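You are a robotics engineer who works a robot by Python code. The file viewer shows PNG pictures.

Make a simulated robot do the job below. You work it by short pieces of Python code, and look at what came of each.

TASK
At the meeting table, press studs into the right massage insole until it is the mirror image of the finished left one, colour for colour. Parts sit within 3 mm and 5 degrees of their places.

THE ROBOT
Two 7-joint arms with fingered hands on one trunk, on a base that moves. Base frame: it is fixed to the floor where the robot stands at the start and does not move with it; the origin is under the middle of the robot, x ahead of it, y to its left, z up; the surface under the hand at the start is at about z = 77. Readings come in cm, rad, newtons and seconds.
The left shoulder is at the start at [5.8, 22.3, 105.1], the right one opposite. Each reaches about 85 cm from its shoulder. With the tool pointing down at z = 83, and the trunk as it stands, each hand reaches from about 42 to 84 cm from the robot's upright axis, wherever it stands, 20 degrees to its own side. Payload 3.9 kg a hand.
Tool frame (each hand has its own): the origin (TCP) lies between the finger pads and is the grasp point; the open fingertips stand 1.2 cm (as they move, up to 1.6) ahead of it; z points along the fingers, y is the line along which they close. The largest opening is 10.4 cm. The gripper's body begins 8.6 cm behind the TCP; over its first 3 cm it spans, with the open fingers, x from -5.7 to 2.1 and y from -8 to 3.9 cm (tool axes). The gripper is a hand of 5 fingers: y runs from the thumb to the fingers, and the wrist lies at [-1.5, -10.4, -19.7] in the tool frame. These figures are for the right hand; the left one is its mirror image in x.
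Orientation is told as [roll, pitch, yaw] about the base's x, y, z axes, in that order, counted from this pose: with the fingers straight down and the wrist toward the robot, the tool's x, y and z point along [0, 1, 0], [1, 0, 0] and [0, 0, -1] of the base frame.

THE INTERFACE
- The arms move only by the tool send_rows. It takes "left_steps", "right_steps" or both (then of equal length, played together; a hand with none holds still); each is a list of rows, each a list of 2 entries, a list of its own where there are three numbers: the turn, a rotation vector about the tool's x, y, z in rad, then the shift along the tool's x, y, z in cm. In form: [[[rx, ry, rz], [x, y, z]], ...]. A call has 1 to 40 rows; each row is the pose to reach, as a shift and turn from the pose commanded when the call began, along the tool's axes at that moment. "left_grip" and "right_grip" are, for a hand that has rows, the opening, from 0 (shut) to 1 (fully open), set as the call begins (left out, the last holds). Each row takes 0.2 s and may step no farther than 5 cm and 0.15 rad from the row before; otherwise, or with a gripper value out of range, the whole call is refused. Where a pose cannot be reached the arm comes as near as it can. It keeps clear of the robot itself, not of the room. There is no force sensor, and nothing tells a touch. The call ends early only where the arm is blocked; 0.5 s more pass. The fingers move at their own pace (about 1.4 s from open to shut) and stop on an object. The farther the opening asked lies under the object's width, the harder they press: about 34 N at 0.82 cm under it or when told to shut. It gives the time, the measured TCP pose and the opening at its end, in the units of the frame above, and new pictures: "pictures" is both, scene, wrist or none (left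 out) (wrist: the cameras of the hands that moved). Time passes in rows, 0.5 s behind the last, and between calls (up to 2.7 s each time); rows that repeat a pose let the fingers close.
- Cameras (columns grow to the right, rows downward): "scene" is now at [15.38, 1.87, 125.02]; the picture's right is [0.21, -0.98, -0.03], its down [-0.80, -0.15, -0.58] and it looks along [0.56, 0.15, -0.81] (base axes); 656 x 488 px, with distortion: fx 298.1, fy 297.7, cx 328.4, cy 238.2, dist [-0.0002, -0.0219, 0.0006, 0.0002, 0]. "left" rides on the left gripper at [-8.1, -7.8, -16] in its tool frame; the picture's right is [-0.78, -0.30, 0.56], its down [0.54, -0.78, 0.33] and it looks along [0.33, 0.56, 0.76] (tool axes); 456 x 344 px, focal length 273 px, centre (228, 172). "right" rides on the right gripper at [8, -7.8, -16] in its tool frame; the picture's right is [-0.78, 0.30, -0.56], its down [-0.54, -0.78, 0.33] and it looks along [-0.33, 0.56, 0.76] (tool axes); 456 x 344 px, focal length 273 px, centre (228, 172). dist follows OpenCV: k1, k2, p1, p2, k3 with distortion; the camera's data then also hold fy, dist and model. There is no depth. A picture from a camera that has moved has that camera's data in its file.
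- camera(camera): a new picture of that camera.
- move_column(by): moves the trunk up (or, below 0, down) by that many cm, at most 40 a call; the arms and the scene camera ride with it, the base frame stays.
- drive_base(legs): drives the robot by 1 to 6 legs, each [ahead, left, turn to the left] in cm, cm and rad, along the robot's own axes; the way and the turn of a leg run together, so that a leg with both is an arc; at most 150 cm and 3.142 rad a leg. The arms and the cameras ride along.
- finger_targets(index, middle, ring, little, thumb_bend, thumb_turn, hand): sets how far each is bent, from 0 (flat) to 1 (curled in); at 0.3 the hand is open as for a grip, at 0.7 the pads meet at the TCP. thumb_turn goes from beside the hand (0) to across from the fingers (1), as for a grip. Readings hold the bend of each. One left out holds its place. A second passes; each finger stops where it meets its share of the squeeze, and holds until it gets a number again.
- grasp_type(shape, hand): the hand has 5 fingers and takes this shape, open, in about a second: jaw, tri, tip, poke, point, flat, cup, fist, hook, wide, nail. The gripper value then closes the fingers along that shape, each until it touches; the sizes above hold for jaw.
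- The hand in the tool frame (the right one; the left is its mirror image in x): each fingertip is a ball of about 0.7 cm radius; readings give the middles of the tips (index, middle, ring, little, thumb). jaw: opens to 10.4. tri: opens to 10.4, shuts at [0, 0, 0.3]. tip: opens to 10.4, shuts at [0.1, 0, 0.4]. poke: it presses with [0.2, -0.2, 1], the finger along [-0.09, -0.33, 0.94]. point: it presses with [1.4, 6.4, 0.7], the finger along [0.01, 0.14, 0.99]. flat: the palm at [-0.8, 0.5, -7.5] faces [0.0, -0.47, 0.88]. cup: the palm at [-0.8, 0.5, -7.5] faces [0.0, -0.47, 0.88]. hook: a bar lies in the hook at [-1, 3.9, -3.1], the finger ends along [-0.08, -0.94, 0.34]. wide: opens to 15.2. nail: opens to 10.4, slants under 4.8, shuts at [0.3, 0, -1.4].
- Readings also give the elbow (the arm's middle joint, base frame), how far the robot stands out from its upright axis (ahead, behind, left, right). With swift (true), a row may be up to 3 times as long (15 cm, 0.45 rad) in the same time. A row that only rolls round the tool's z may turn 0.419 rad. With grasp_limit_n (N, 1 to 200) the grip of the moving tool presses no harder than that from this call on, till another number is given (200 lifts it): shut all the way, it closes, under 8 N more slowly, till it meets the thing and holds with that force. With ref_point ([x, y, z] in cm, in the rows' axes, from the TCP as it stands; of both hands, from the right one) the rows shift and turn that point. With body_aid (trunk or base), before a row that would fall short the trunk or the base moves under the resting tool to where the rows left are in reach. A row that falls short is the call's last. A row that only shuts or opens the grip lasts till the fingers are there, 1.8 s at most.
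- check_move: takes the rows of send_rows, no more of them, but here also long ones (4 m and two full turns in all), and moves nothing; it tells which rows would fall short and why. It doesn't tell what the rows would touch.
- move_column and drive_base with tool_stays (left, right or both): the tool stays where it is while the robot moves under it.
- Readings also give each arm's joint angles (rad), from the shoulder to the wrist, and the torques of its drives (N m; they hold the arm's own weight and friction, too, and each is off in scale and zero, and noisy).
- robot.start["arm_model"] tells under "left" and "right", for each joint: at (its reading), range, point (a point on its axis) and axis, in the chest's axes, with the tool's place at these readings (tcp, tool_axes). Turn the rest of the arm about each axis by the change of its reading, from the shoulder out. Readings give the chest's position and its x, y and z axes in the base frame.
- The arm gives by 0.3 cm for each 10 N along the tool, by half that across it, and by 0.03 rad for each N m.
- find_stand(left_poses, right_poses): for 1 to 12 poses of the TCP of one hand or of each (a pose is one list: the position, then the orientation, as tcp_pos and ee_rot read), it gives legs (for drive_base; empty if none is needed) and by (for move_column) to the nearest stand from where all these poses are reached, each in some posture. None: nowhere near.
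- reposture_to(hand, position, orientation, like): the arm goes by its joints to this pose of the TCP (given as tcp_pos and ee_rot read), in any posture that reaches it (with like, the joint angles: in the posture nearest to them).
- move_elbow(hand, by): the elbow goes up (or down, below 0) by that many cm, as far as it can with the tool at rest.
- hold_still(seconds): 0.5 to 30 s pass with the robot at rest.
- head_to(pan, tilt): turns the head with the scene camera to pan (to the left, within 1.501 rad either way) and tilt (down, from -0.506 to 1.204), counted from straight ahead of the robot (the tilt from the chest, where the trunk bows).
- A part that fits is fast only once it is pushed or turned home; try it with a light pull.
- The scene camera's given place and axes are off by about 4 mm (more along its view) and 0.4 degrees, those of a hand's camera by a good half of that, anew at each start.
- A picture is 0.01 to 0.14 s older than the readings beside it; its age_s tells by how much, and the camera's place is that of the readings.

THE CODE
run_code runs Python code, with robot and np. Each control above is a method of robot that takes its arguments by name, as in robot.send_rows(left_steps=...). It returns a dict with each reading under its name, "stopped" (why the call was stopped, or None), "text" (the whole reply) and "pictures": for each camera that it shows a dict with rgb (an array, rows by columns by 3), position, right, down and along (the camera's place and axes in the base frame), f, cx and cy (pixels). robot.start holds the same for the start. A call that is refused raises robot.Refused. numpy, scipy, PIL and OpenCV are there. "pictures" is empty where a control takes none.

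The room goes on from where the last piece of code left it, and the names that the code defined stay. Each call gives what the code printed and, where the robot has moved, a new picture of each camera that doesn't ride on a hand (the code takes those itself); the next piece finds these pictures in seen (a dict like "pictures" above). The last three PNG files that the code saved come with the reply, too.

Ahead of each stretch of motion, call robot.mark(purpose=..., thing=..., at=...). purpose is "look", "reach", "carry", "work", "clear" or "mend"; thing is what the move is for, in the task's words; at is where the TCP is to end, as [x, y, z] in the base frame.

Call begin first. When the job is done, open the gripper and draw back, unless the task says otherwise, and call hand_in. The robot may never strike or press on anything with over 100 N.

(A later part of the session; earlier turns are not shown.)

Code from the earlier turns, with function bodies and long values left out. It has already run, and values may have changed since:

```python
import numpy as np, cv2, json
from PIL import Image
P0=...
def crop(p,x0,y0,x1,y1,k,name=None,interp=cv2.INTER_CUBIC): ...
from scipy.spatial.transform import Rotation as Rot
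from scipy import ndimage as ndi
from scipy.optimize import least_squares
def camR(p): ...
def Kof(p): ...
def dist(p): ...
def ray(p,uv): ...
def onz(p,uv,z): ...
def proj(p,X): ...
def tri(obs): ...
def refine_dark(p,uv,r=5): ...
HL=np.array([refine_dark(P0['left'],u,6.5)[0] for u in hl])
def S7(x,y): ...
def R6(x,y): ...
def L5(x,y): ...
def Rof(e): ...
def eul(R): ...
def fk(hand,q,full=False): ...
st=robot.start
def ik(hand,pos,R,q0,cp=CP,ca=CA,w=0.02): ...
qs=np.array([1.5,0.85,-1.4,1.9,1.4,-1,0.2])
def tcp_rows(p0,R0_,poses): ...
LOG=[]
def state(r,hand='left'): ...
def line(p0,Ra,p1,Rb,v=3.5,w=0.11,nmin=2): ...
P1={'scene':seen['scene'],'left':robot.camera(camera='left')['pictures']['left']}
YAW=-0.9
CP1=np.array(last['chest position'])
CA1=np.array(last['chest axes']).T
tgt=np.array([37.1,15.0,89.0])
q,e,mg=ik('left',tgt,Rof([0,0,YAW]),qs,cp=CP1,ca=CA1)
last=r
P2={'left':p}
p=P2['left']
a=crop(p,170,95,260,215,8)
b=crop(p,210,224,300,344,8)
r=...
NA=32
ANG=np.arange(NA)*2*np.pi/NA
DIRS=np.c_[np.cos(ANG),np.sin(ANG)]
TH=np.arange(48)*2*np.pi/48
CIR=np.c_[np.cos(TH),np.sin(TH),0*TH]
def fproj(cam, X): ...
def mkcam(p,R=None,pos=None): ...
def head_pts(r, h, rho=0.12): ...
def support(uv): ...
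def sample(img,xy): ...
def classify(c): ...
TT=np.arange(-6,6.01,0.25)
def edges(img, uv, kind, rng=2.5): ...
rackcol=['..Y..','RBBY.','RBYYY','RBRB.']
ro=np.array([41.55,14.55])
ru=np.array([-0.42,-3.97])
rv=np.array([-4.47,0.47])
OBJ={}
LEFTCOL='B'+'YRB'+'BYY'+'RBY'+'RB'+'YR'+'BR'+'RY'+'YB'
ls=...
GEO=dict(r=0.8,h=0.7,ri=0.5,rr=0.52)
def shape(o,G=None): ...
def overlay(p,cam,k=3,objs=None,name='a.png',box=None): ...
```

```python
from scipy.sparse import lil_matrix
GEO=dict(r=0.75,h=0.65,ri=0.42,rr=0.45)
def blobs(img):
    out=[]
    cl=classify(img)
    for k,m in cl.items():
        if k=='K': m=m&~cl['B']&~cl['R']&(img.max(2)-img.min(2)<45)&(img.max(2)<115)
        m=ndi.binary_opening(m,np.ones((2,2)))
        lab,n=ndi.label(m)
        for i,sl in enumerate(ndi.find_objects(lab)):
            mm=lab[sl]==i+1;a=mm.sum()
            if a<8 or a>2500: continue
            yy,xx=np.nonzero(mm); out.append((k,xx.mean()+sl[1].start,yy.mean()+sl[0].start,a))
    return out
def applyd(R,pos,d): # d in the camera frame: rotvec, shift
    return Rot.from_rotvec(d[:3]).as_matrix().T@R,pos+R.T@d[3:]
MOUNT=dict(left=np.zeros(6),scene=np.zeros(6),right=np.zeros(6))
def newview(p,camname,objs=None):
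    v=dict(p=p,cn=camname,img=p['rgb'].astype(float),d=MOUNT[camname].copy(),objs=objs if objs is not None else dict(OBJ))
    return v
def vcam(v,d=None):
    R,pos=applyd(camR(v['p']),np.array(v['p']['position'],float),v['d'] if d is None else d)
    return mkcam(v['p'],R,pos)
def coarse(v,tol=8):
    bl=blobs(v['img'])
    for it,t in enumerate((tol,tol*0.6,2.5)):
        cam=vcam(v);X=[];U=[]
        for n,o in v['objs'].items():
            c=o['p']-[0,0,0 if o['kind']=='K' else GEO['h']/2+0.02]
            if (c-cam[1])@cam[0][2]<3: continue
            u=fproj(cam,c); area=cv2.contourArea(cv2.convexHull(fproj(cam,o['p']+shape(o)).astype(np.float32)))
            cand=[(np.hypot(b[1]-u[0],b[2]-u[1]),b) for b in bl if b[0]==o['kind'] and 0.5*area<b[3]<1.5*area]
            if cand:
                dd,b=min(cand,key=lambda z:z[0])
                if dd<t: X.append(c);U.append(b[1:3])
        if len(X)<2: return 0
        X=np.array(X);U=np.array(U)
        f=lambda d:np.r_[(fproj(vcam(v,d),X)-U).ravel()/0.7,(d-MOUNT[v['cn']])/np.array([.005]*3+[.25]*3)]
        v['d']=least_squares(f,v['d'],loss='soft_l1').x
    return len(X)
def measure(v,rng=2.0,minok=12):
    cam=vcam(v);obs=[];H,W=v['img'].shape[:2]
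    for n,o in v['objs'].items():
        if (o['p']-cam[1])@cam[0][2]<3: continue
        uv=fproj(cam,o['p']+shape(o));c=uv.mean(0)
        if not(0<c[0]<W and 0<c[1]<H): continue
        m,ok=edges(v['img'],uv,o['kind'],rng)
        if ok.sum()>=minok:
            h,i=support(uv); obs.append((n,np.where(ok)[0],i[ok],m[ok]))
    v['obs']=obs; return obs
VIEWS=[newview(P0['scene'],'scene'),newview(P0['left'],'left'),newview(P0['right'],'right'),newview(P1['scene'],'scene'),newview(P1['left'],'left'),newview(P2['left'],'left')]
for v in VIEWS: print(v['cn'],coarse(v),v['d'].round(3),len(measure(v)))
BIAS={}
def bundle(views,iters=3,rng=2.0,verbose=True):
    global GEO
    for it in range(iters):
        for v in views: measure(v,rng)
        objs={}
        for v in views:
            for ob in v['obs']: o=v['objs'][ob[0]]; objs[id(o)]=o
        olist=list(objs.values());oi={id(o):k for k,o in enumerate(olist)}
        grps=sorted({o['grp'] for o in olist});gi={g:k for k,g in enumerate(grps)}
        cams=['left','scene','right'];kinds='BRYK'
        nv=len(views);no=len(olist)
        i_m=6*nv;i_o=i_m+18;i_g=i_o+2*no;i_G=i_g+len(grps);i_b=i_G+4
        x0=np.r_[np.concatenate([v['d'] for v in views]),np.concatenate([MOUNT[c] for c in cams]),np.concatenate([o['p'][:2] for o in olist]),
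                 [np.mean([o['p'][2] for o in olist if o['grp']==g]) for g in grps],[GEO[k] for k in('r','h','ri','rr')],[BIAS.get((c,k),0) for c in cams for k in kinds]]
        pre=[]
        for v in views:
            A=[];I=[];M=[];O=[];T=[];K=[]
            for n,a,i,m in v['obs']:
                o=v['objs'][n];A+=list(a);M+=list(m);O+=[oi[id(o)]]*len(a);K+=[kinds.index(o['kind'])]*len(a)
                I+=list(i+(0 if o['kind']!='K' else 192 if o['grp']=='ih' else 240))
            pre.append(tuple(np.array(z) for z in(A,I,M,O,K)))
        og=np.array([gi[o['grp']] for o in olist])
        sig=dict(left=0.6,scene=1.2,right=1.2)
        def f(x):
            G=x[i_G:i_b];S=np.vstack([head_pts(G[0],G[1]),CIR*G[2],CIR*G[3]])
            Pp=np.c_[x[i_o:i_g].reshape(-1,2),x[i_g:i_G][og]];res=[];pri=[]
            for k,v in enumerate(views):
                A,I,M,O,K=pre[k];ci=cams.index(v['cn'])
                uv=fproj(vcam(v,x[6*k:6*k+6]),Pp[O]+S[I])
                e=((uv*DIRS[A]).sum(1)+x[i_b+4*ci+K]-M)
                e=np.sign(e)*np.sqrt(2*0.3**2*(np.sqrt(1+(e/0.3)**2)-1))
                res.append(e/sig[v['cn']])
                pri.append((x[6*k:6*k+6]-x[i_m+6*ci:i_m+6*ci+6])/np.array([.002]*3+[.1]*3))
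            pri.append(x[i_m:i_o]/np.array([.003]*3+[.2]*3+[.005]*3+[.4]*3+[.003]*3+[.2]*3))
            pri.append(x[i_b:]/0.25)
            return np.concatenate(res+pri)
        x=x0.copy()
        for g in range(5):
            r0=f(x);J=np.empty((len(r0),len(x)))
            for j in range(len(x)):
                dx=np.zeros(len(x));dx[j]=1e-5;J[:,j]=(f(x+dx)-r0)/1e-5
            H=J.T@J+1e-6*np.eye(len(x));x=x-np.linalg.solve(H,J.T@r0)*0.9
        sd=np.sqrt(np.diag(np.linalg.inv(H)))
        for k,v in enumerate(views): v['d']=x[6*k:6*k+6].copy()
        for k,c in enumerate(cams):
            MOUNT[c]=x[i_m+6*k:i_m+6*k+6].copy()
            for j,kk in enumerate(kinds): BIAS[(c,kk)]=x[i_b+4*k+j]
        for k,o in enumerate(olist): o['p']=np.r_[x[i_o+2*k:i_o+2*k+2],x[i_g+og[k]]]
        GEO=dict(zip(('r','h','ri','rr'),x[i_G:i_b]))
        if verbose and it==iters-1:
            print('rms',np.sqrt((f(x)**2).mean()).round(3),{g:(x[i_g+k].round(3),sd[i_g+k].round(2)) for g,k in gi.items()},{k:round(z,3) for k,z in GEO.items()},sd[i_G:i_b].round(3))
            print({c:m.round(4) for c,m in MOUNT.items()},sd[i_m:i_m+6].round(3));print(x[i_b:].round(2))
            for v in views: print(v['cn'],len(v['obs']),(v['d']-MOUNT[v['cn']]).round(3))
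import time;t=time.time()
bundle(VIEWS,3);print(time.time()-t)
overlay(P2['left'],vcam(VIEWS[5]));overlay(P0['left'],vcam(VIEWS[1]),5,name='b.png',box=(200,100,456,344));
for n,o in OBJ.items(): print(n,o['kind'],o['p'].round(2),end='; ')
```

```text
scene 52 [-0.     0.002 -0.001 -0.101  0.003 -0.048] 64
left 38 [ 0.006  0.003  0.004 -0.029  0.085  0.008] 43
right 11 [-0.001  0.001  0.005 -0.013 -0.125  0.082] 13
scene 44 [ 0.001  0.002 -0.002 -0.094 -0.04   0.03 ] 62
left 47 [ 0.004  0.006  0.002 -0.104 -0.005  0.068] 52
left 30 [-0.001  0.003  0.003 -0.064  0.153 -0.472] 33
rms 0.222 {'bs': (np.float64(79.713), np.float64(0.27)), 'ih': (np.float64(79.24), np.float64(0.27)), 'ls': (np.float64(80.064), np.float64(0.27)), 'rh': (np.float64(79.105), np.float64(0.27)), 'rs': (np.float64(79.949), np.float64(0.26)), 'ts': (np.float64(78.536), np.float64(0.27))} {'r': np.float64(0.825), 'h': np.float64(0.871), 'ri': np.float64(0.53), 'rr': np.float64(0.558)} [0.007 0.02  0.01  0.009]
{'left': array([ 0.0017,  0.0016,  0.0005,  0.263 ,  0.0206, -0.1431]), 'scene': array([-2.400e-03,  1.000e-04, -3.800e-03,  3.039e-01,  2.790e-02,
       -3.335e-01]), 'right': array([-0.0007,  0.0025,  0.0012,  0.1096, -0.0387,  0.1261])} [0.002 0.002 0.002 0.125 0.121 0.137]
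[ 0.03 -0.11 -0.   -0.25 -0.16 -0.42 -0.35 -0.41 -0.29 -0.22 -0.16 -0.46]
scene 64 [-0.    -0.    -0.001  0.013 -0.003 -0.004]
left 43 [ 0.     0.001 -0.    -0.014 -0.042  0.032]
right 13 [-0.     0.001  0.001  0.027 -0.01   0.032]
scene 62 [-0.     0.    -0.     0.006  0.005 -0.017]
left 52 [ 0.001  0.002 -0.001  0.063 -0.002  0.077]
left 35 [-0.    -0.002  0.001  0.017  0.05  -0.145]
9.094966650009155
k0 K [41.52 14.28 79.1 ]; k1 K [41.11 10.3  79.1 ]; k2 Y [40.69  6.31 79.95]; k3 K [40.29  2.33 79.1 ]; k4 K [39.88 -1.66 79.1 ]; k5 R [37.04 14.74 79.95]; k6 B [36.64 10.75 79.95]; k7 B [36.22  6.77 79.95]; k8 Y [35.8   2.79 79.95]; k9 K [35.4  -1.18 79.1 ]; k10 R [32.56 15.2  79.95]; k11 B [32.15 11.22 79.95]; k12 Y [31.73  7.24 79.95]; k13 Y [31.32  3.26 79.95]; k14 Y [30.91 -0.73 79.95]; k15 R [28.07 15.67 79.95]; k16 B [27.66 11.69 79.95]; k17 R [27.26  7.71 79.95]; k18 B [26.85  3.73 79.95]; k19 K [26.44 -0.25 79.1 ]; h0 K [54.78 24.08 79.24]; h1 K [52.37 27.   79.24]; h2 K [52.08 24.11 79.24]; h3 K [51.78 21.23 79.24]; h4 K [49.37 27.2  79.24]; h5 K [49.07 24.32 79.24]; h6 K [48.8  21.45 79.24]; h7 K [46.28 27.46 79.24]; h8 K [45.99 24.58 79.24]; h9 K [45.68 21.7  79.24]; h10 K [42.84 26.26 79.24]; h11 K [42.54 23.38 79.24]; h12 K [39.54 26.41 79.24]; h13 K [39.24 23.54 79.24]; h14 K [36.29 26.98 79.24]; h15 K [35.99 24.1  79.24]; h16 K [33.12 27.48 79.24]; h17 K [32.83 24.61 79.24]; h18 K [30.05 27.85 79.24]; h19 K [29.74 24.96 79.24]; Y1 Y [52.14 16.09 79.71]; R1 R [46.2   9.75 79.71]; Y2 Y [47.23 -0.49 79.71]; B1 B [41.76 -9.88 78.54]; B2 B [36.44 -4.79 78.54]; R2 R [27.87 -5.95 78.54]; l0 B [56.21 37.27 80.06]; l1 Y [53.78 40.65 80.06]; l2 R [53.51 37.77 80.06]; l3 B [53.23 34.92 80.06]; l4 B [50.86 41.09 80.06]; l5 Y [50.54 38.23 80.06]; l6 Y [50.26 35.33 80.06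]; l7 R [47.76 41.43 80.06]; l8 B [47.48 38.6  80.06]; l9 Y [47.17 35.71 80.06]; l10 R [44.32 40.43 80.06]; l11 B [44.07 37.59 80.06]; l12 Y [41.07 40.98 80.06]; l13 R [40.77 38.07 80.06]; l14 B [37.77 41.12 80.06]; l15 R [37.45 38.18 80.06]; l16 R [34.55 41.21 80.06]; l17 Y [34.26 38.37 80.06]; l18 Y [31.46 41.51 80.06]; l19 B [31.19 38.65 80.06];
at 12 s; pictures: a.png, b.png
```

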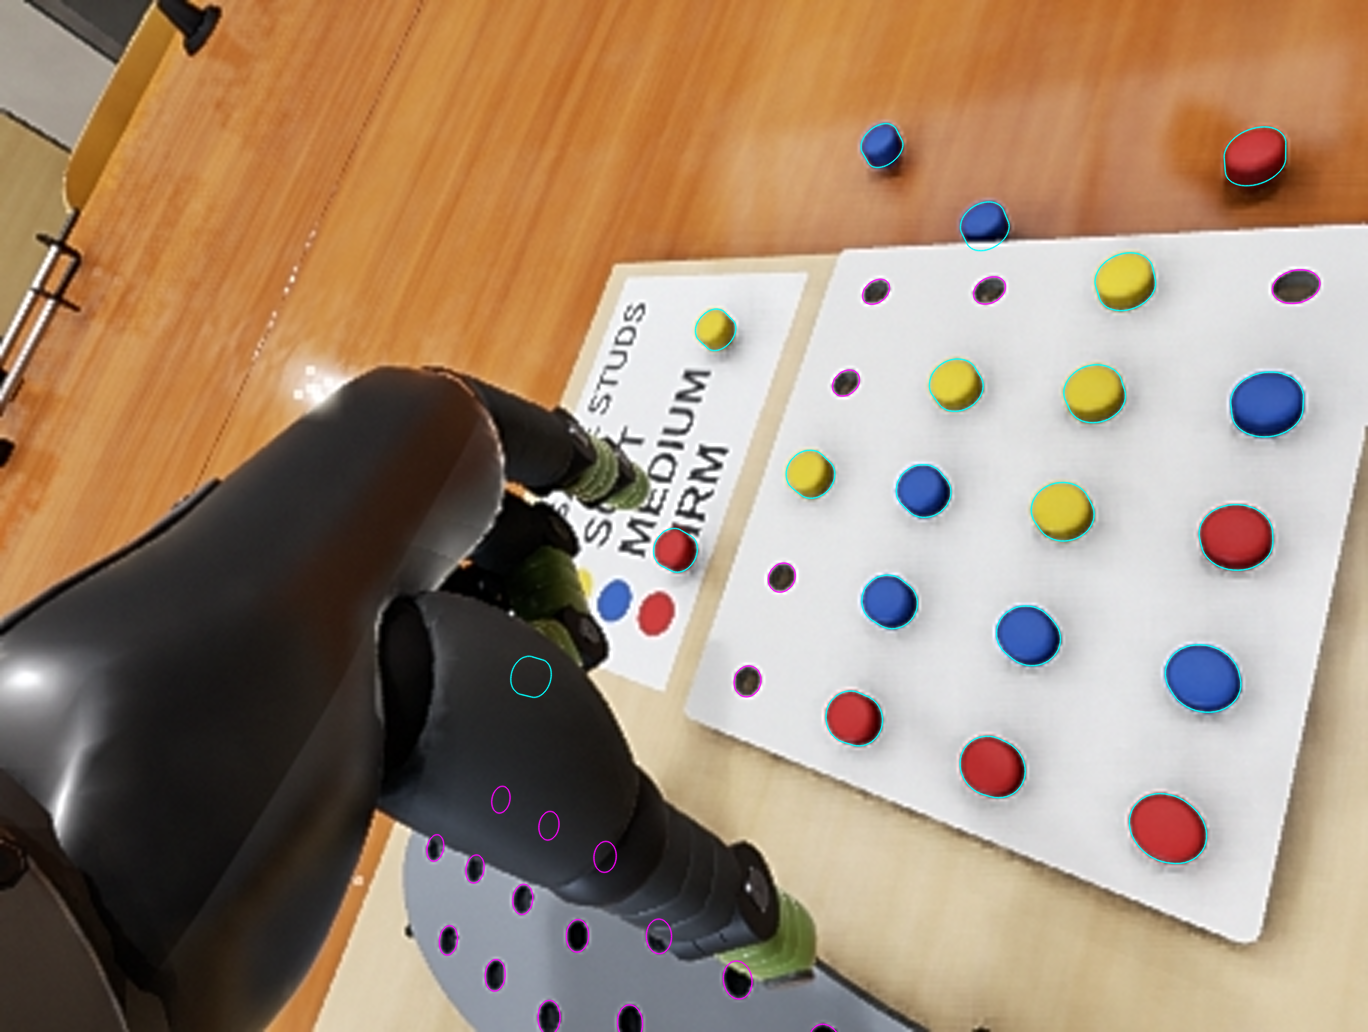

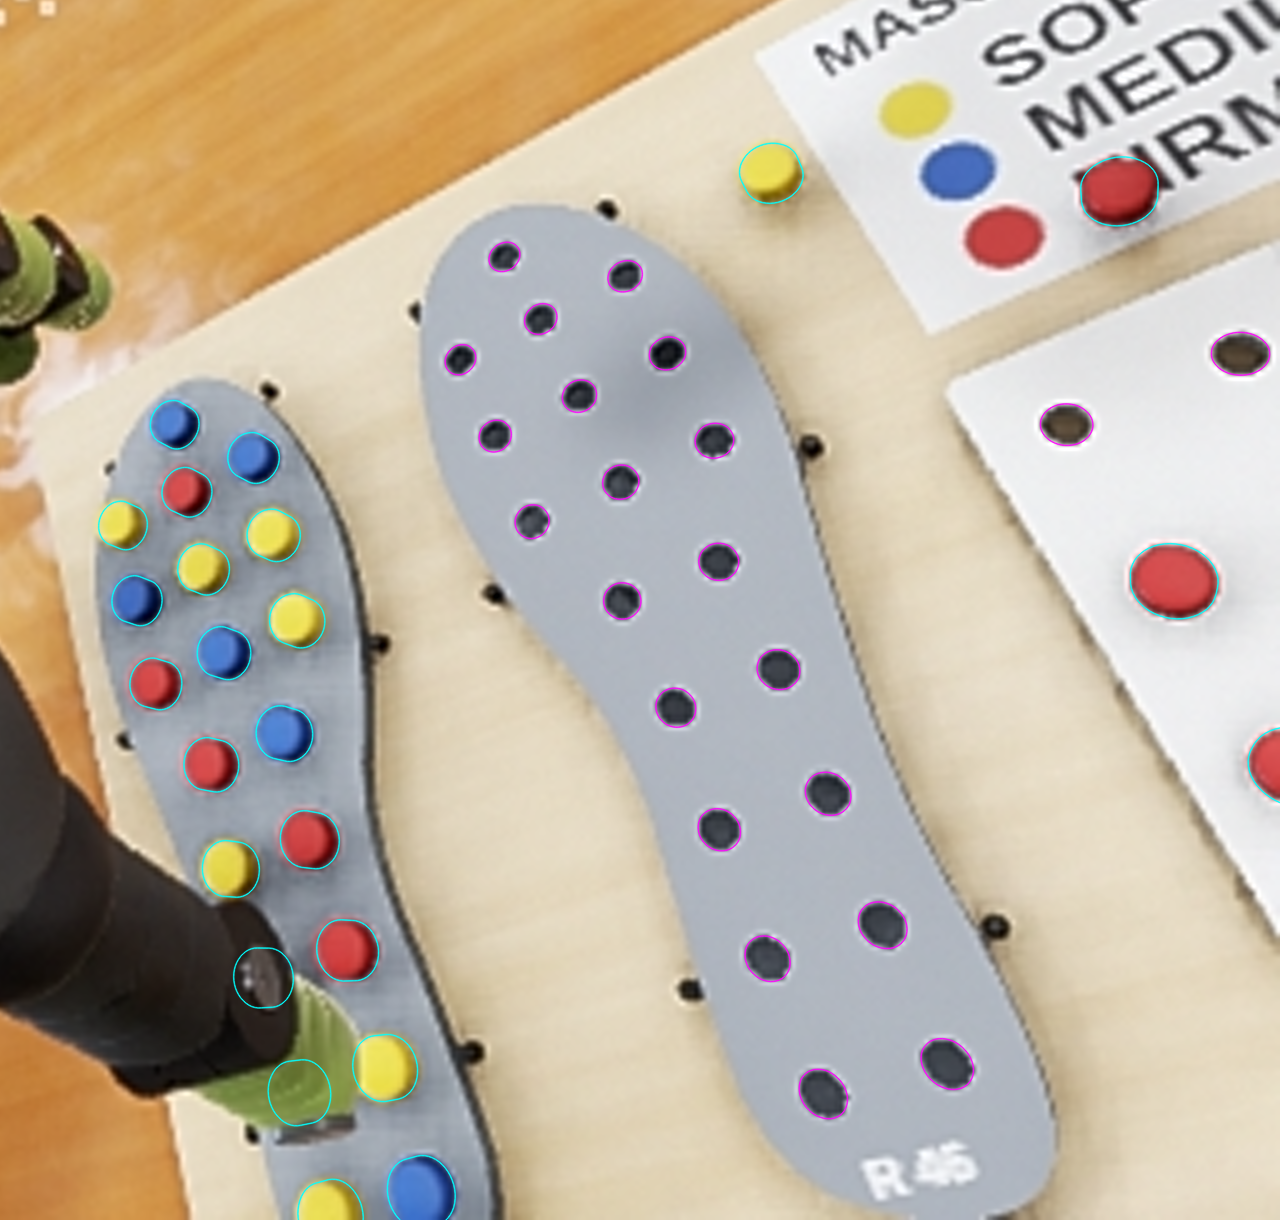

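```python
tt=[]
for r_,p_ in ((st,P0['left']),(last,P2['left'])):
    pp,RR=state(r_); tt.append((RR.T@(p_['position']-pp),camR(p_)@RR))
    print(tt[-1][0].round(3),tt[-1][1].round(4).tolist())
TC_t=np.mean([t[0] for t in tt],0);u_,s_,vt_=np.linalg.svd(tt[0][1]+tt[1][1]);TC_R=u_@vt_
def toolcam(): return applyd(TC_R,TC_t,MOUNT['left'])   # camera axes (rows) and place in the tool frame
def vtool(v):
    cam=vcam(v);Rc,tc=toolcam()
    R=cam[0].T@Rc; return cam[1]-R@tc,R
pp,RR=vtool(VIEWS[5]);print(pp,eul(RR))
CMD=[np.array([37.1,15.0,89.0]),Rof([0,0,YAW])]
def send(poses,grip=None,limit=None,pics='wrist',quiet=False):
    global last
    kw=dict(left_steps=tcp_rows(CMD[0],CMD[1],poses))
    if grip is not None: kw['left_grip']=float(grip)
    if limit is not None: kw['grasp_limit_n']=limit
    if pics: kw['pictures']=pics
    r=robot.send_rows(**kw); last=r
    CMD[0]=np.array(poses[-1][0],float);CMD[1]=poses[-1][1]
    LOG.append((CMD[0].copy(),CMD[1].copy(),{k:v for k,v in r.items() if k!='pictures'}))
    if not quiet or r['stopped']: print('t',r['time_s'],'stop',r['stopped'],'cmd',CMD[0].round(2),'read',r['left_tcp_pos'],r['left_ee_rot'],'w',r['left_gripper_width'],'tips',r['left_fingertips'][0],r['left_fingertips'][4],r['left_bend'])
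    return r
def locate(p,objs=None,tol=8,verbose=True):
    v=newview(p,'left',objs);n=coarse(v,tol)
    for it in range(3):
        obs=measure(v,2.0)
        if len(obs)<2: break
        X=np.vstack([v['objs'][n]['p']+shape(v['objs'][n])[i] for n,a,i,m in obs]);A=np.concatenate([o[1] for o in obs])
        M=np.concatenate([o[3]-BIAS[('left',v['objs'][o[0]]['kind'])] for o in obs])
        def f(d):
            e=(fproj(vcam(v,d),X)*DIRS[A]).sum(1)-M
            e=np.sign(e)*np.sqrt(2*0.3**2*(np.sqrt(1+(e/0.3)**2)-1))
            return np.r_[e/0.6,(d-MOUNT['left'])/np.array([.002]*3+[.1]*3)]
        s=least_squares(f,v['d']);v['d']=s.x;v['rms']=np.sqrt((s.fun[:-6]**2).mean())*0.6
    v['tool']=vtool(v);v['cmd']=(CMD[0].copy(),CMD[1].copy());v['read']=state(last)
    if verbose: print('  vis n',len(v['obs']),'rms %.2f'%v.get('rms',9),'tool',v['tool'][0].round(2),eul(v['tool'][1]).round(3),'vis-cmd',(v['tool'][0]-CMD[0]).round(2),'vis-read',(v['tool'][0]-v['read'][0]).round(2))
    return v
robot.mark(purpose='reach',thing='red stud in the rack',at=[37.0,14.75,81.0])
off=pp-CMD[0]
r=send(line(CMD[0],CMD[1],np.array([37.04,14.74,82.6])-off,Rof([0,0,YAW]),nmin=6),grip=0.27)
v=locate(r['pictures']['left']);VIEWS.append(v)
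def drawtips(v,r,k=6,box=(170,130,370,320),name='a.png',objs=True):
    im=overlay(v['p'],vcam(v),k,objs=v['objs'] if objs else {'x':OBJ['l0']},name=None)
    Rc,tc=toolcam();cam=mkcam(v['p'],Rc,tc)
    for i in (0,4):
        c=np.array(r['left_fingertips'][i]);u=(fproj(cam,c)+.5)*k-.5
        cv2.circle(im,tuple(np.round(u).astype(int)),int(0.7*273.3/((c-tc)@Rc[2])*k),(255,0,0),1,cv2.LINE_AA)
    im=im[box[1]*k:box[3]*k,box[0]*k:box[2]*k]
    if name: Image.fromarray(im).save(name)
    return im
drawtips(v,r);
```

```text
[ -8.224  -7.758 -15.974] [[-0.7755, -0.2966, 0.5574], [0.5351, -0.7774, 0.3306], [0.3352, 0.5546, 0.7616]]
[ -8.019  -7.782 -15.908] [[-0.7762, -0.2965, 0.5565], [0.535, -0.7768, 0.3323], [0.3337, 0.5556, 0.7615]]
[37.14221218 15.05464112 89.11878291] [-2.63231589e-03 -7.28731188e-04 -8.99754720e-01]
t 14.1 stop None cmd [37.   14.69 82.48] read [37.05, 14.69, 82.52] [-0.004, 0.0, -0.899] w 2.84 tips [-0.07, 1.41, 0.16] [-0.08, -1.92, 0.13] [0.66, 0.93, 0.96, 0.97, 0.58, 1.0]
  vis n 30 rms 0.18 tool [37.07 14.67 82.6 ] [-0.003 -0.    -0.9  ] vis-cmd [ 0.07 -0.01  0.12] vis-read [ 0.02 -0.02  0.08]
at 14 s; pictures: scene, a.png
```

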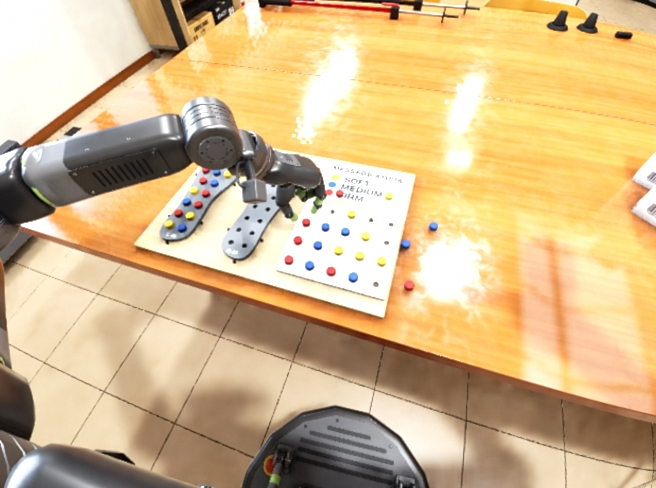

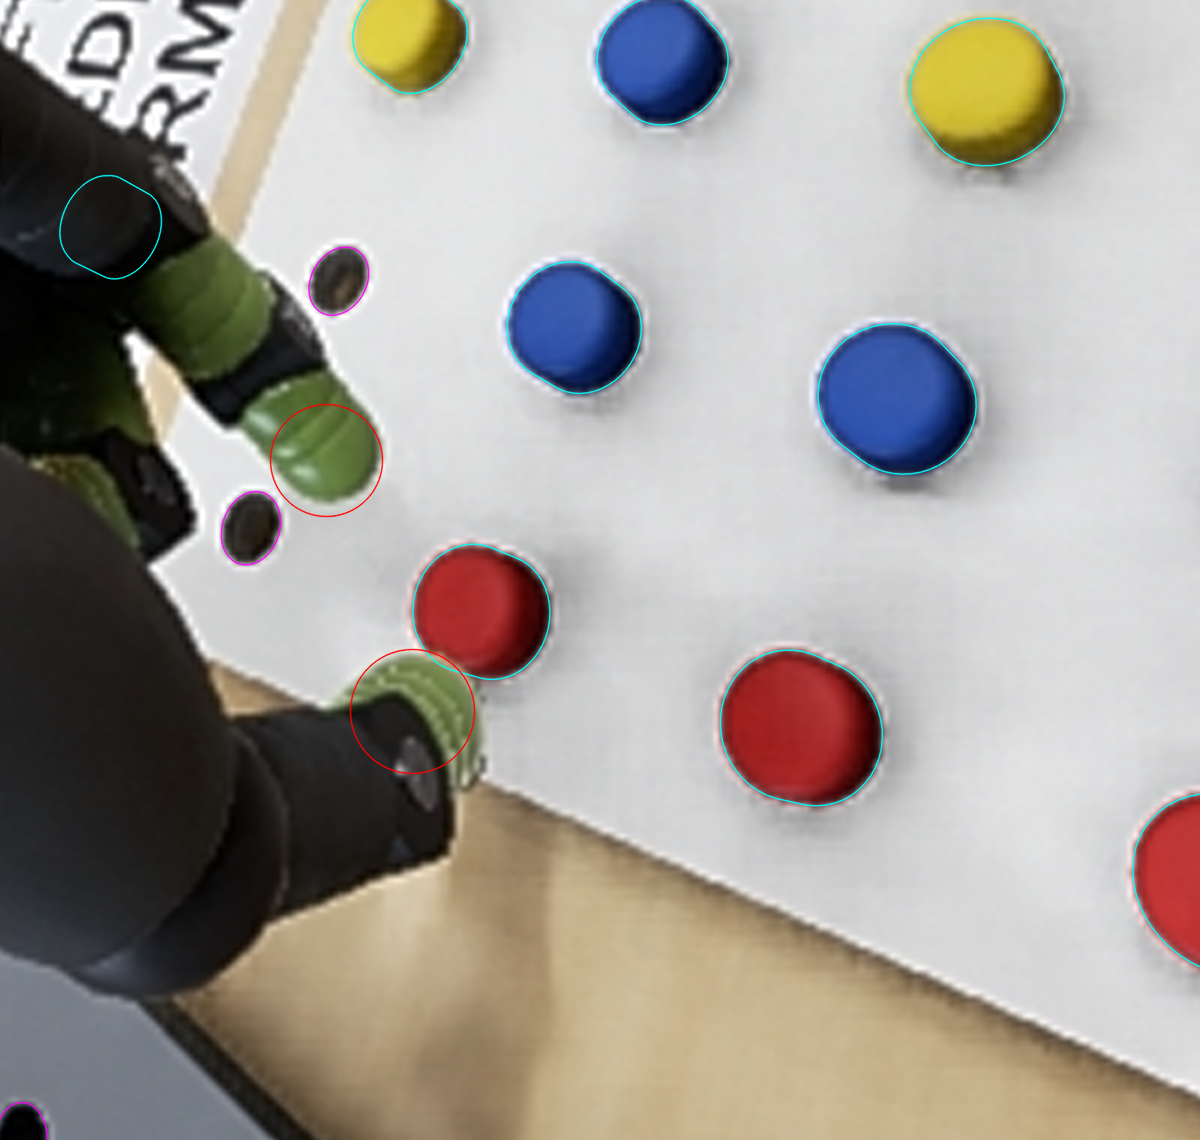

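```python
p=robot.camera(camera='left')['pictures']['left']
a=crop(p,200,180,270,275,12)
s=robot.camera(camera='scene')['pictures']['scene']
b=crop(s,265,165,335,260,12)
Image.fromarray(np.hstack([a,b])).save('a.png')
def fit_ball(img,c0,r0,angs):
    c=np.array(c0,float);r=r0
    g=img[...,1]-img[...,2]  # green minus blue
    for it in range(3):
        P=[]
        for a in np.radians(angs):
            d=np.array([np.cos(a),np.sin(a)]);t=np.arange(r-3.5,r+3.5,0.2)
            col=sample(img,c+t[:,None]*d);ci=col[3:7].mean(0);co=col[-5:].mean(0);dd=co-ci
            s=(col-ci)@dd/(dd@dd);j=np.where((s[:-1]<.5)&(s[1:]>=.5))[0]
            if len(j): j=j[0];P.append(c+d*(t[j]+0.2*(.5-s[j])/(s[j+1]-s[j])))
        P=np.array(P)
        x=least_squares(lambda x:np.hypot(*(P-x[:2]).T)-x[2],np.r_[c,r],loss='soft_l1',f_scale=.3).x;c=x[:2];r=x[2]
    return c,r
img=p['rgb'].astype(float)
Rc,tc=toolcam();tcam=mkcam(p,Rc,tc)
def toolray(u,z):
    d=np.array([(u[0]-228)/273.3,(u[1]-172)/273.3,1])@Rc; return tc+d*(z-tc[2])/d[2]
for nm,c0,r0,angs in (('index',(224.6,204.6),8.7,np.arange(-10,150,8)),('thumb',(239.6,248.3),10,np.r_[np.arange(-130,-85,6),np.arange(-25,20,6)])):
    c,r_=fit_ball(img,c0,r0,angs);X=toolray(c,0.15);print(nm,c.round(2),r_.round(2),X.round(2),(r_*((X-tc)@Rc[2])/273.3).round(3))
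bundle(VIEWS,2)
```

```text
index [224.   204.31] 8.93 [-0.13  1.54  0.15] 0.661
thumb [237.68 251.19] 12.01 [ 0.05 -2.09  0.15] 0.803
rms 0.226 {'bs': (np.float64(79.754), np.float64(0.23)), 'ih': (np.float64(79.258), np.float64(0.23)), 'ls': (np.float64(80.093), np.float64(0.23)), 'rh': (np.float64(79.135), np.float64(0.22)), 'rs': (np.float64(79.996), np.float64(0.22)), 'ts': (np.float64(78.565), np.float64(0.23))} {'r': np.float64(0.832), 'h': np.float64(0.895), 'ri': np.float64(0.534), 'rr': np.float64(0.565)} [0.005 0.015 0.008 0.007]
{'left': array([ 0.0016,  0.0018,  0.0007,  0.2731,  0.0136, -0.1433]), 'scene': array([-0.0025,  0.0008, -0.0039,  0.2803,  0.0183, -0.3326]), 'right': array([-0.0009,  0.0027,  0.0011,  0.1098, -0.0317,  0.124 ])} [0.002 0.002 0.002 0.117 0.111 0.134]
[-0.06 -0.18 -0.07 -0.29 -0.21 -0.48 -0.4  -0.43 -0.33 -0.25 -0.21 -0.52]
scene 64 [-0.     0.    -0.001  0.014  0.    -0.004]
left 43 [ 0.     0.001 -0.001 -0.012 -0.046  0.03 ]
right 13 [-0.     0.001  0.     0.027 -0.008  0.031]
scene 62 [-0.     0.    -0.     0.003  0.001 -0.017]
left 52 [ 0.001  0.002 -0.001  0.062 -0.003  0.082]
left 35 [ 0.    -0.001  0.001  0.001  0.04  -0.151]
left 30 [-0.001 -0.001  0.001  0.017  0.012  0.003]
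at 14 s; pictures: a.png
```

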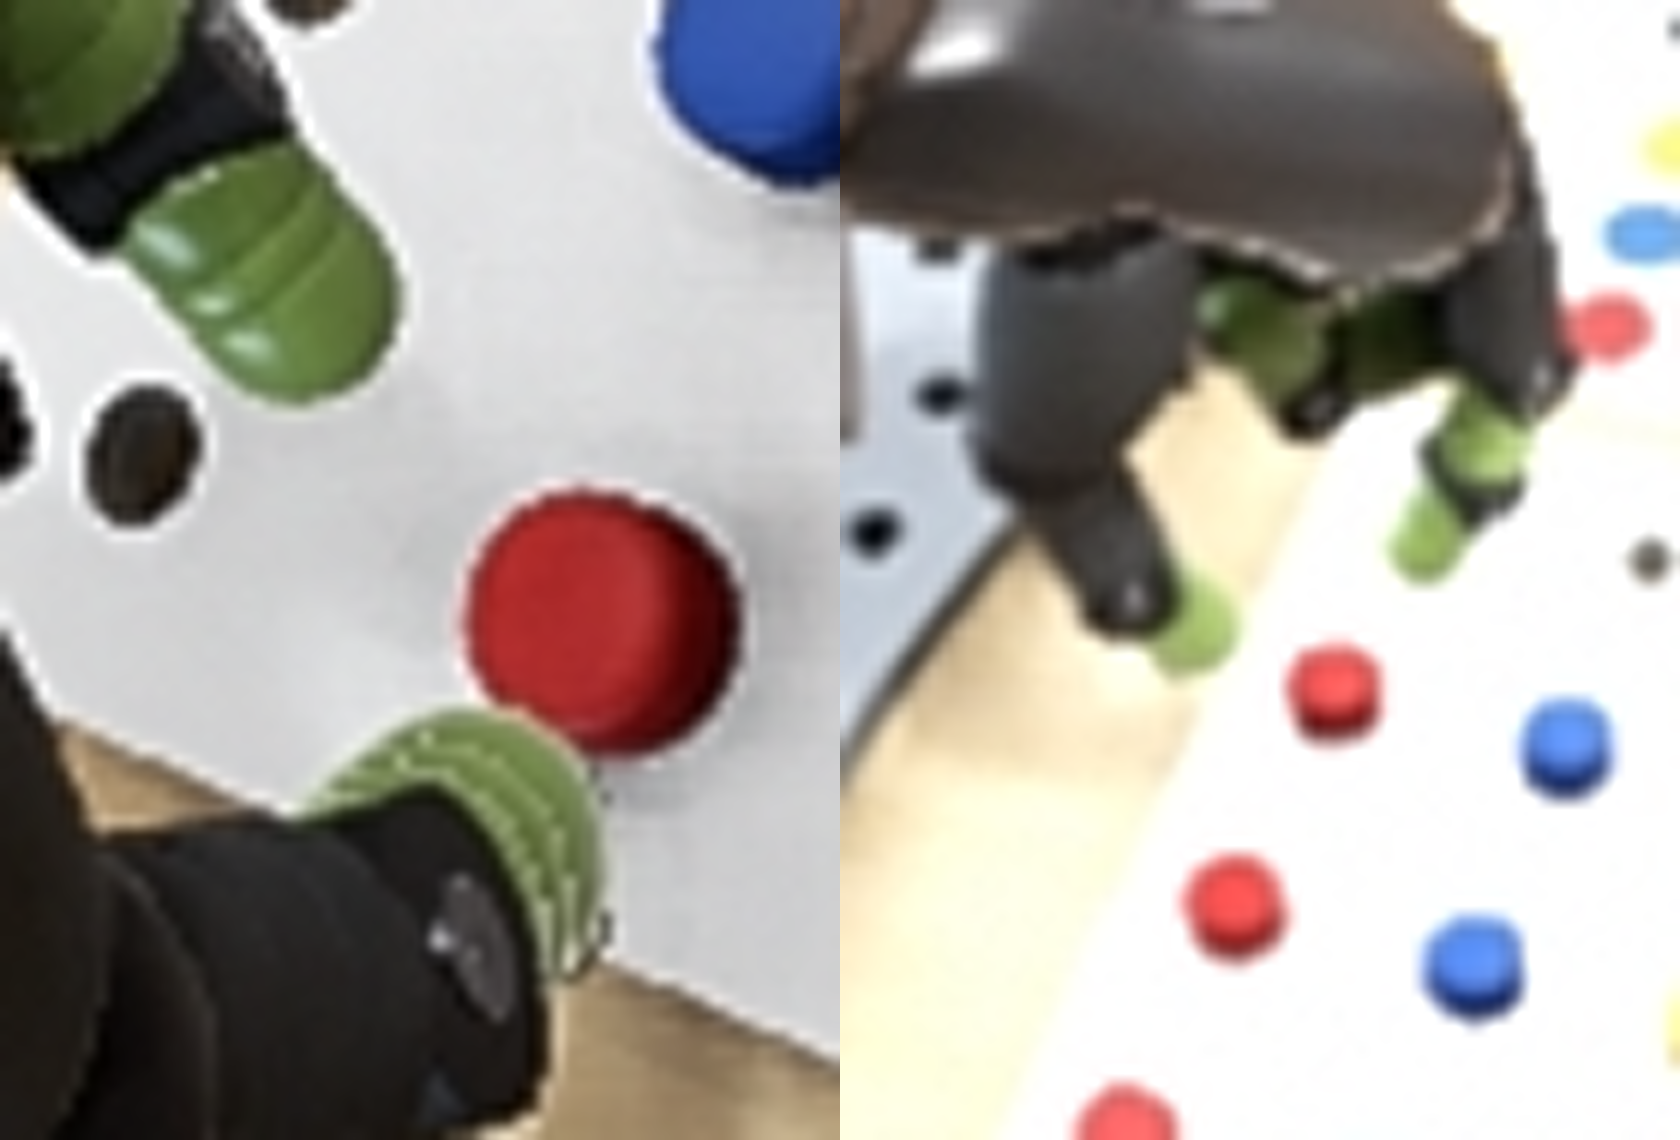

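```python
RY=Rof([0,0,YAW])
GP=np.array([-0.05,-0.2,0])
v=VIEWS[-1];v['tool']=vtool(v);off=v['tool'][0]-CMD[0];print(off)
tg=np.r_[OBJ['k5']['p'][:2],80.15]-RY@GP
r=send(line(CMD[0],CMD[1],tg-off,RY,nmin=4))
v=locate(r['pictures']['left']);v5=v
print('stud in tool',v['tool'][1].T@(OBJ['k5']['p']-v['tool'][0]),r['left_joint torques'])
a=crop(v['p'],200,180,270,275,12)
s=robot.camera(camera='scene')['pictures']['scene']
b=crop(s,265,165,335,260,12)
Image.fromarray(np.hstack([a,b])).save('a.png')
```

```text
[ 0.0783531  -0.03054896  0.14164828]
t 15.5 stop None cmd [37.11 14.61 80.01] read [37.11, 14.65, 80.16] [-0.002, -0.001, -0.899] w 3.06 tips [0.04, 2.08, 0.27] [0.06, -2.25, 0.17] [0.59, 0.93, 0.95, 0.96, 0.58, 1.0]
  vis n 24 rms 0.15 tool [37.15 14.57 80.33] [-0.002 -0.003 -0.9  ] vis-cmd [ 0.04 -0.05  0.32] vis-read [ 0.04 -0.08  0.17]
stud in tool [-0.00839653 -0.18759336  0.33184525] [10.96, 0.75, 6.39, 0.36, 0.08, 0.29, -0.12]
at 15 s; pictures: scene, a.png
```

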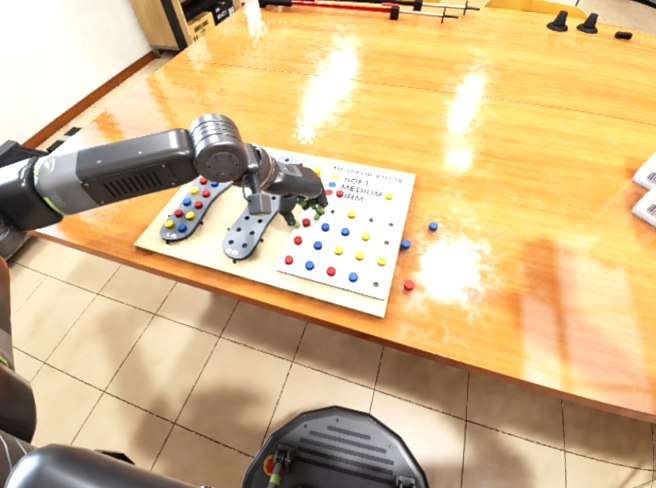

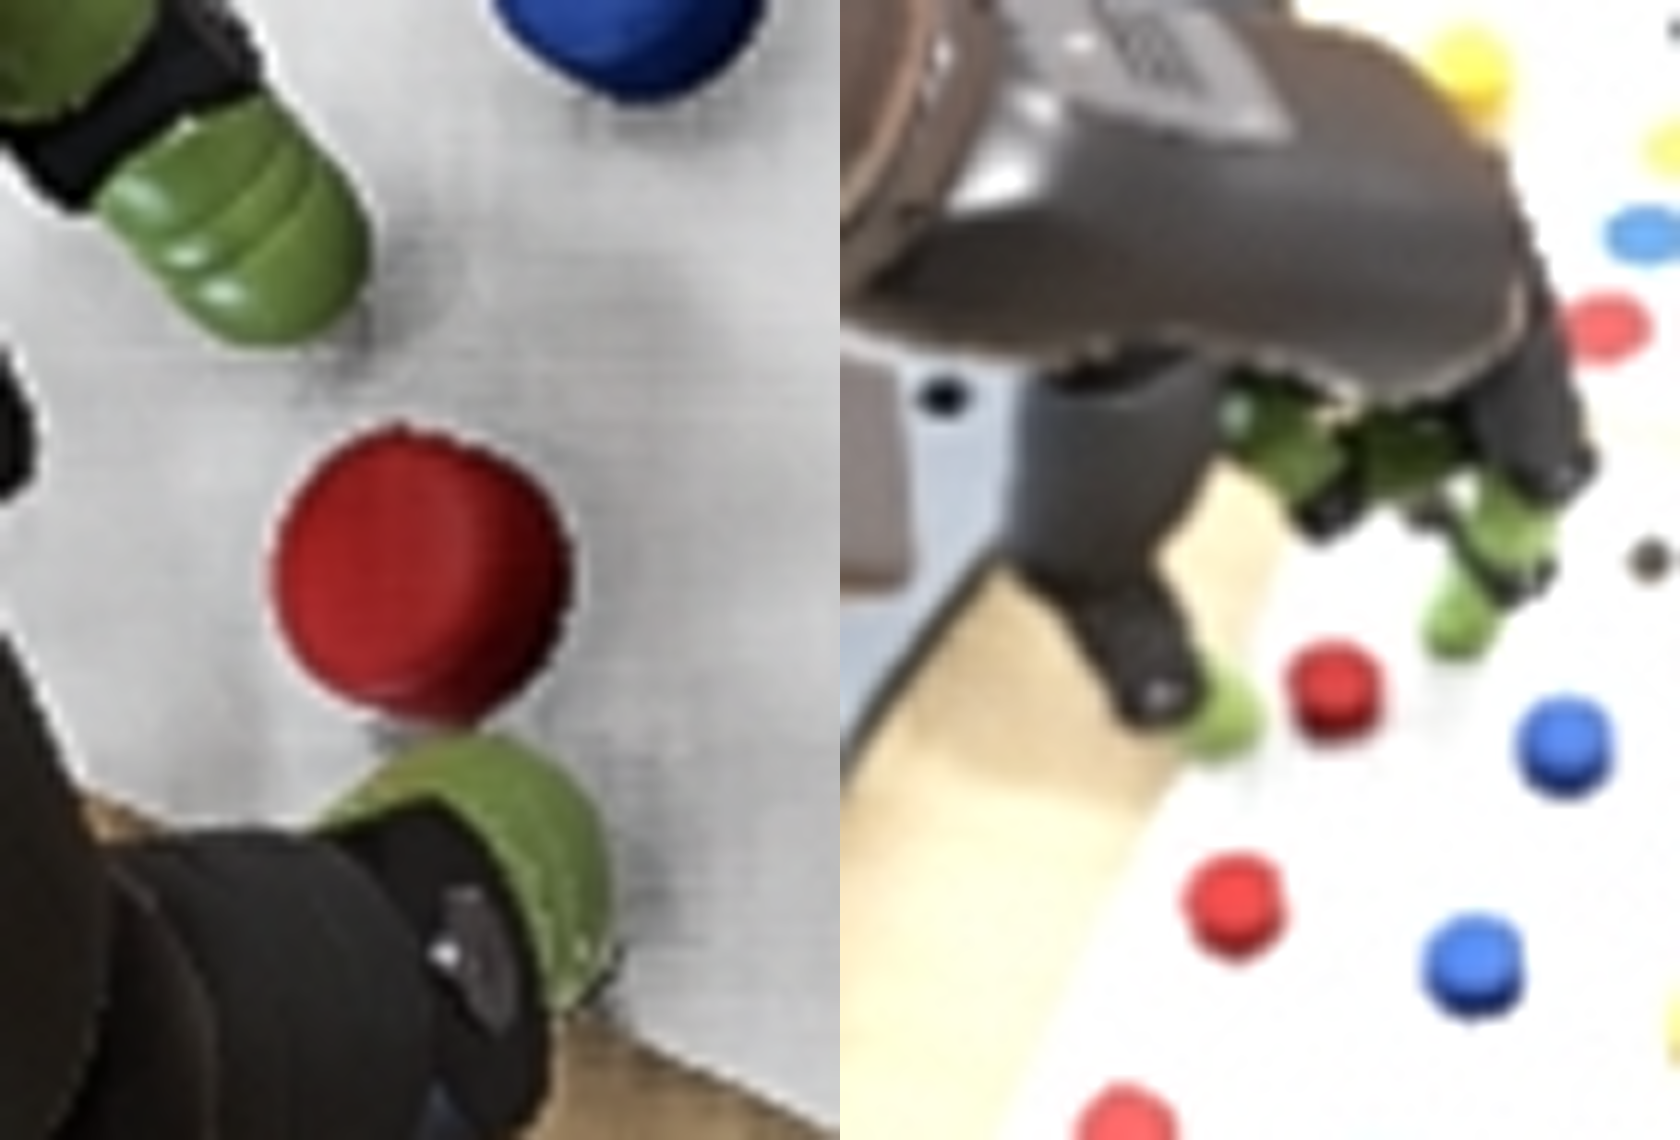

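```python
r=send([(CMD[0]+[0,0,0.1],RY)],grip=0.0,limit=12)
v=locate(r['pictures']['left'],objs={n:o for n,o in OBJ.items() if n!='k5'});v6=v
print('stud in tool',v['tool'][1].T@(OBJ['k5']['p']-v['tool'][0]),r['left_joint torques'])
def both(v,box=(200,180,270,275),k=12,name='a.png',ov=None):
    a=crop(v['p'],*box,k) if ov is None else overlay(v['p'],vcam(v),k,objs=ov,name=None,box=box)
    s=robot.camera(camera='scene')['pictures']['scene']
    u=fproj(vcam(dict(p=s,d=VIEWS[3]['d'])),v['tool'][0]).astype(int)
    h=box[3]-box[1]
    b=crop(s,u[0]-35,u[1]-h//2,u[0]+35,u[1]-h//2+h,k)
    Image.fromarray(np.hstack([a,b])).save(name)
both(v,ov={'k5':OBJ['k5']})
```

```text
t 16.4 stop None cmd [37.11 14.61 80.11] read [37.13, 14.6, 80.3] [-0.003, 0.0, -0.902] w 1.89 tips [-0.16, 1.22, 0.25] [-0.03, -1.36, 0.19] [0.67, 0.99, 1.0, 1.0, 0.64, 1.0]
  vis n 24 rms 0.15 tool [37.09 14.55 80.36] [-0.003 -0.001 -0.9  ] vis-cmd [-0.02 -0.06  0.25] vis-read [-0.04 -0.05  0.06]
stud in tool [ 0.0425023  -0.16267324  0.3651025 ] [12.16, 0.96, 7.55, 0.69, -0.05, 0.82, -0.07]
at 16 s; pictures: scene, a.png
```

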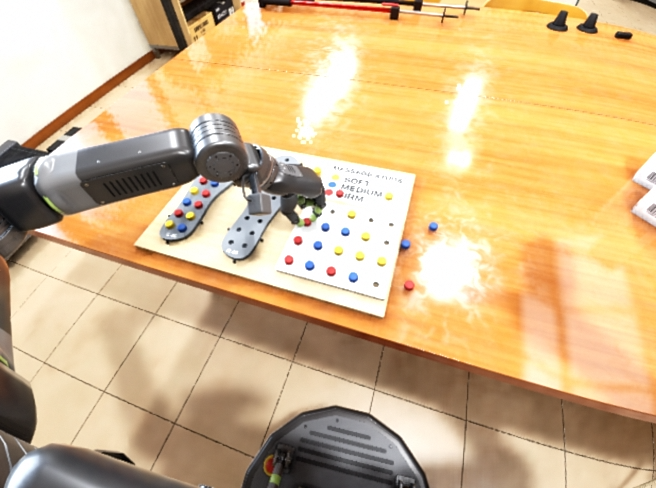

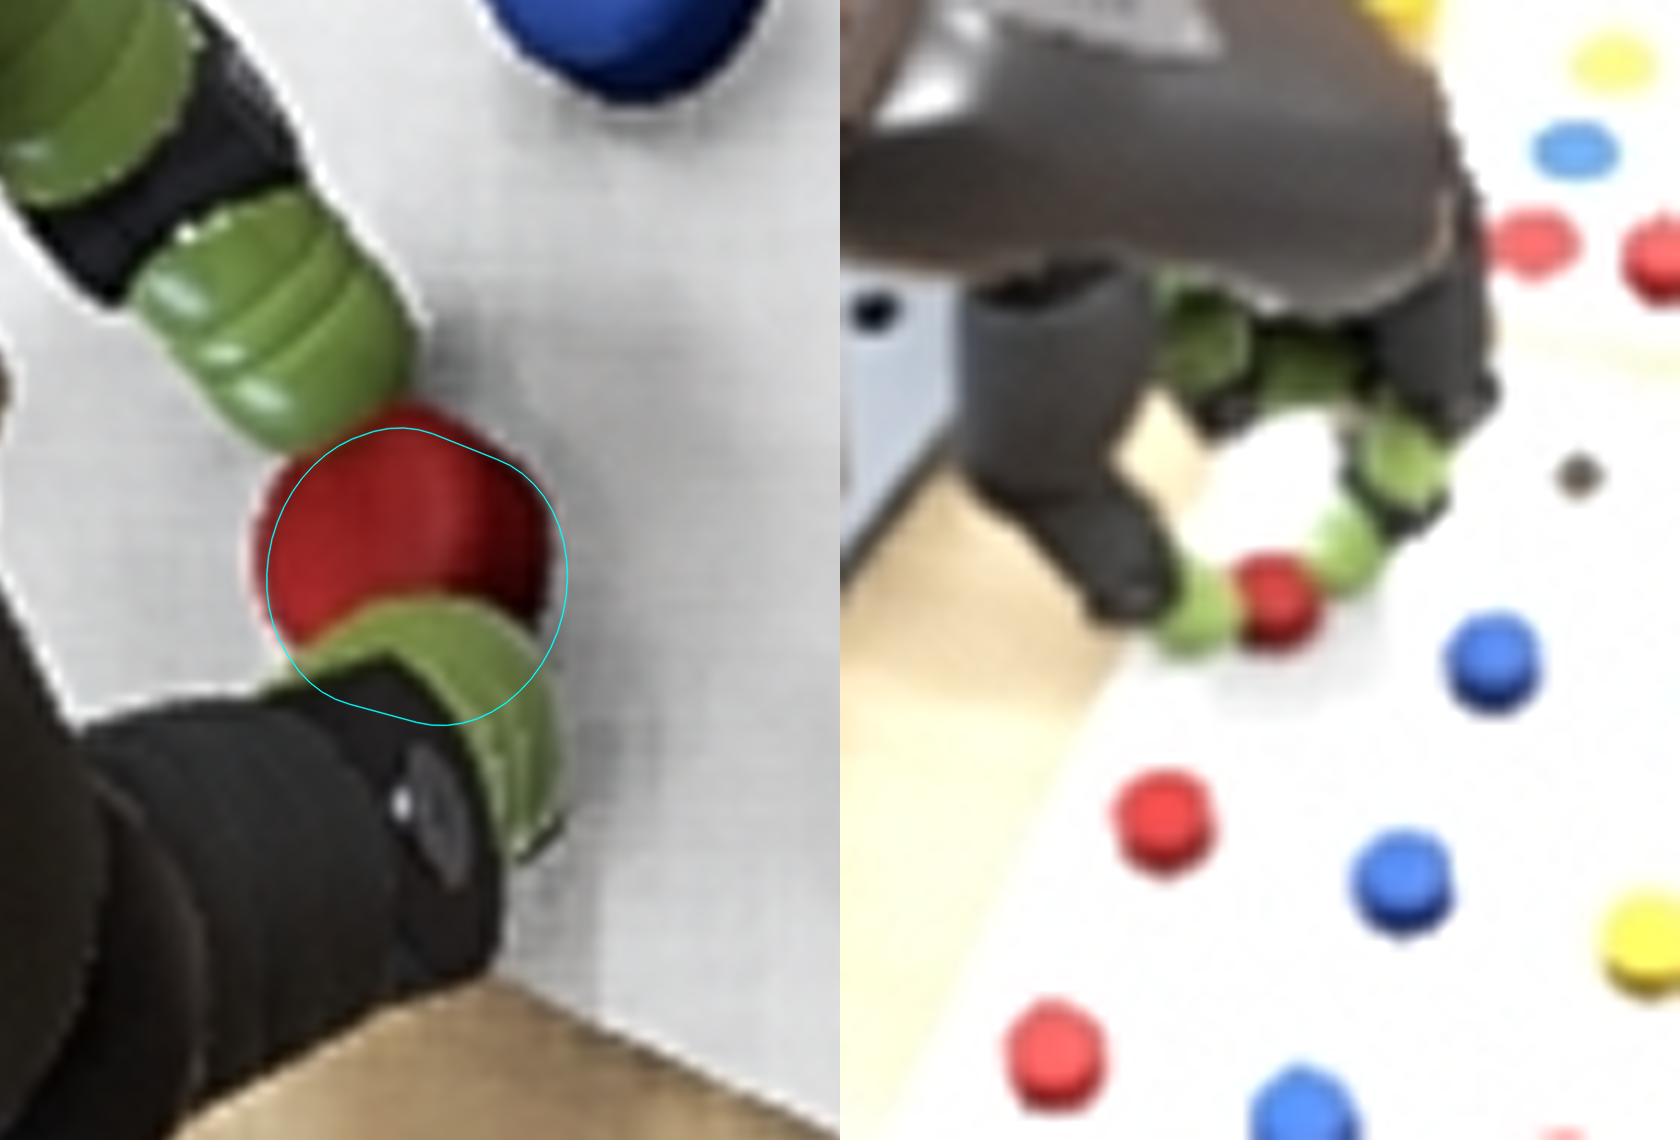

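```python
pz=robot.camera(camera='left')['pictures']['left']
robot.mark(purpose='carry',thing='red stud',at=[36.3,27.0,80.5])
r=send([(CMD[0]+[0,0,dz],RY) for dz in (0.3,0.9,1.7,2.2)])
OBJ_k5=OBJ.pop('k5')
v=locate(r['pictures']['left']);v7=v
print(r['left_joint torques'])
both(v,name='a.png')
Image.fromarray(np.hstack([crop(pz,200,180,270,275,12),crop(v6['p'],200,180,270,275,12)])).save('b.png')
```

```text
t 17.7 stop None cmd [37.11 14.61 82.31] read [36.99, 14.49, 82.3] [-0.003, 0.0, -0.902] w 1.08 tips [-0.24, 1.0, 0.31] [-0.08, -0.9, 0.16] [0.68, 1.0, 1.0, 1.0, 0.67, 1.0]
  vis n 29 rms 0.15 tool [37.07 14.59 82.48] [-0.003 -0.001 -0.9  ] vis-cmd [-0.05 -0.02  0.17] vis-read [0.08 0.1  0.18]
[12.93, 0.53, 7.93, 0.28, 0.11, 0.64, -0.11]
at 18 s; pictures: scene, a.png, b.png
```

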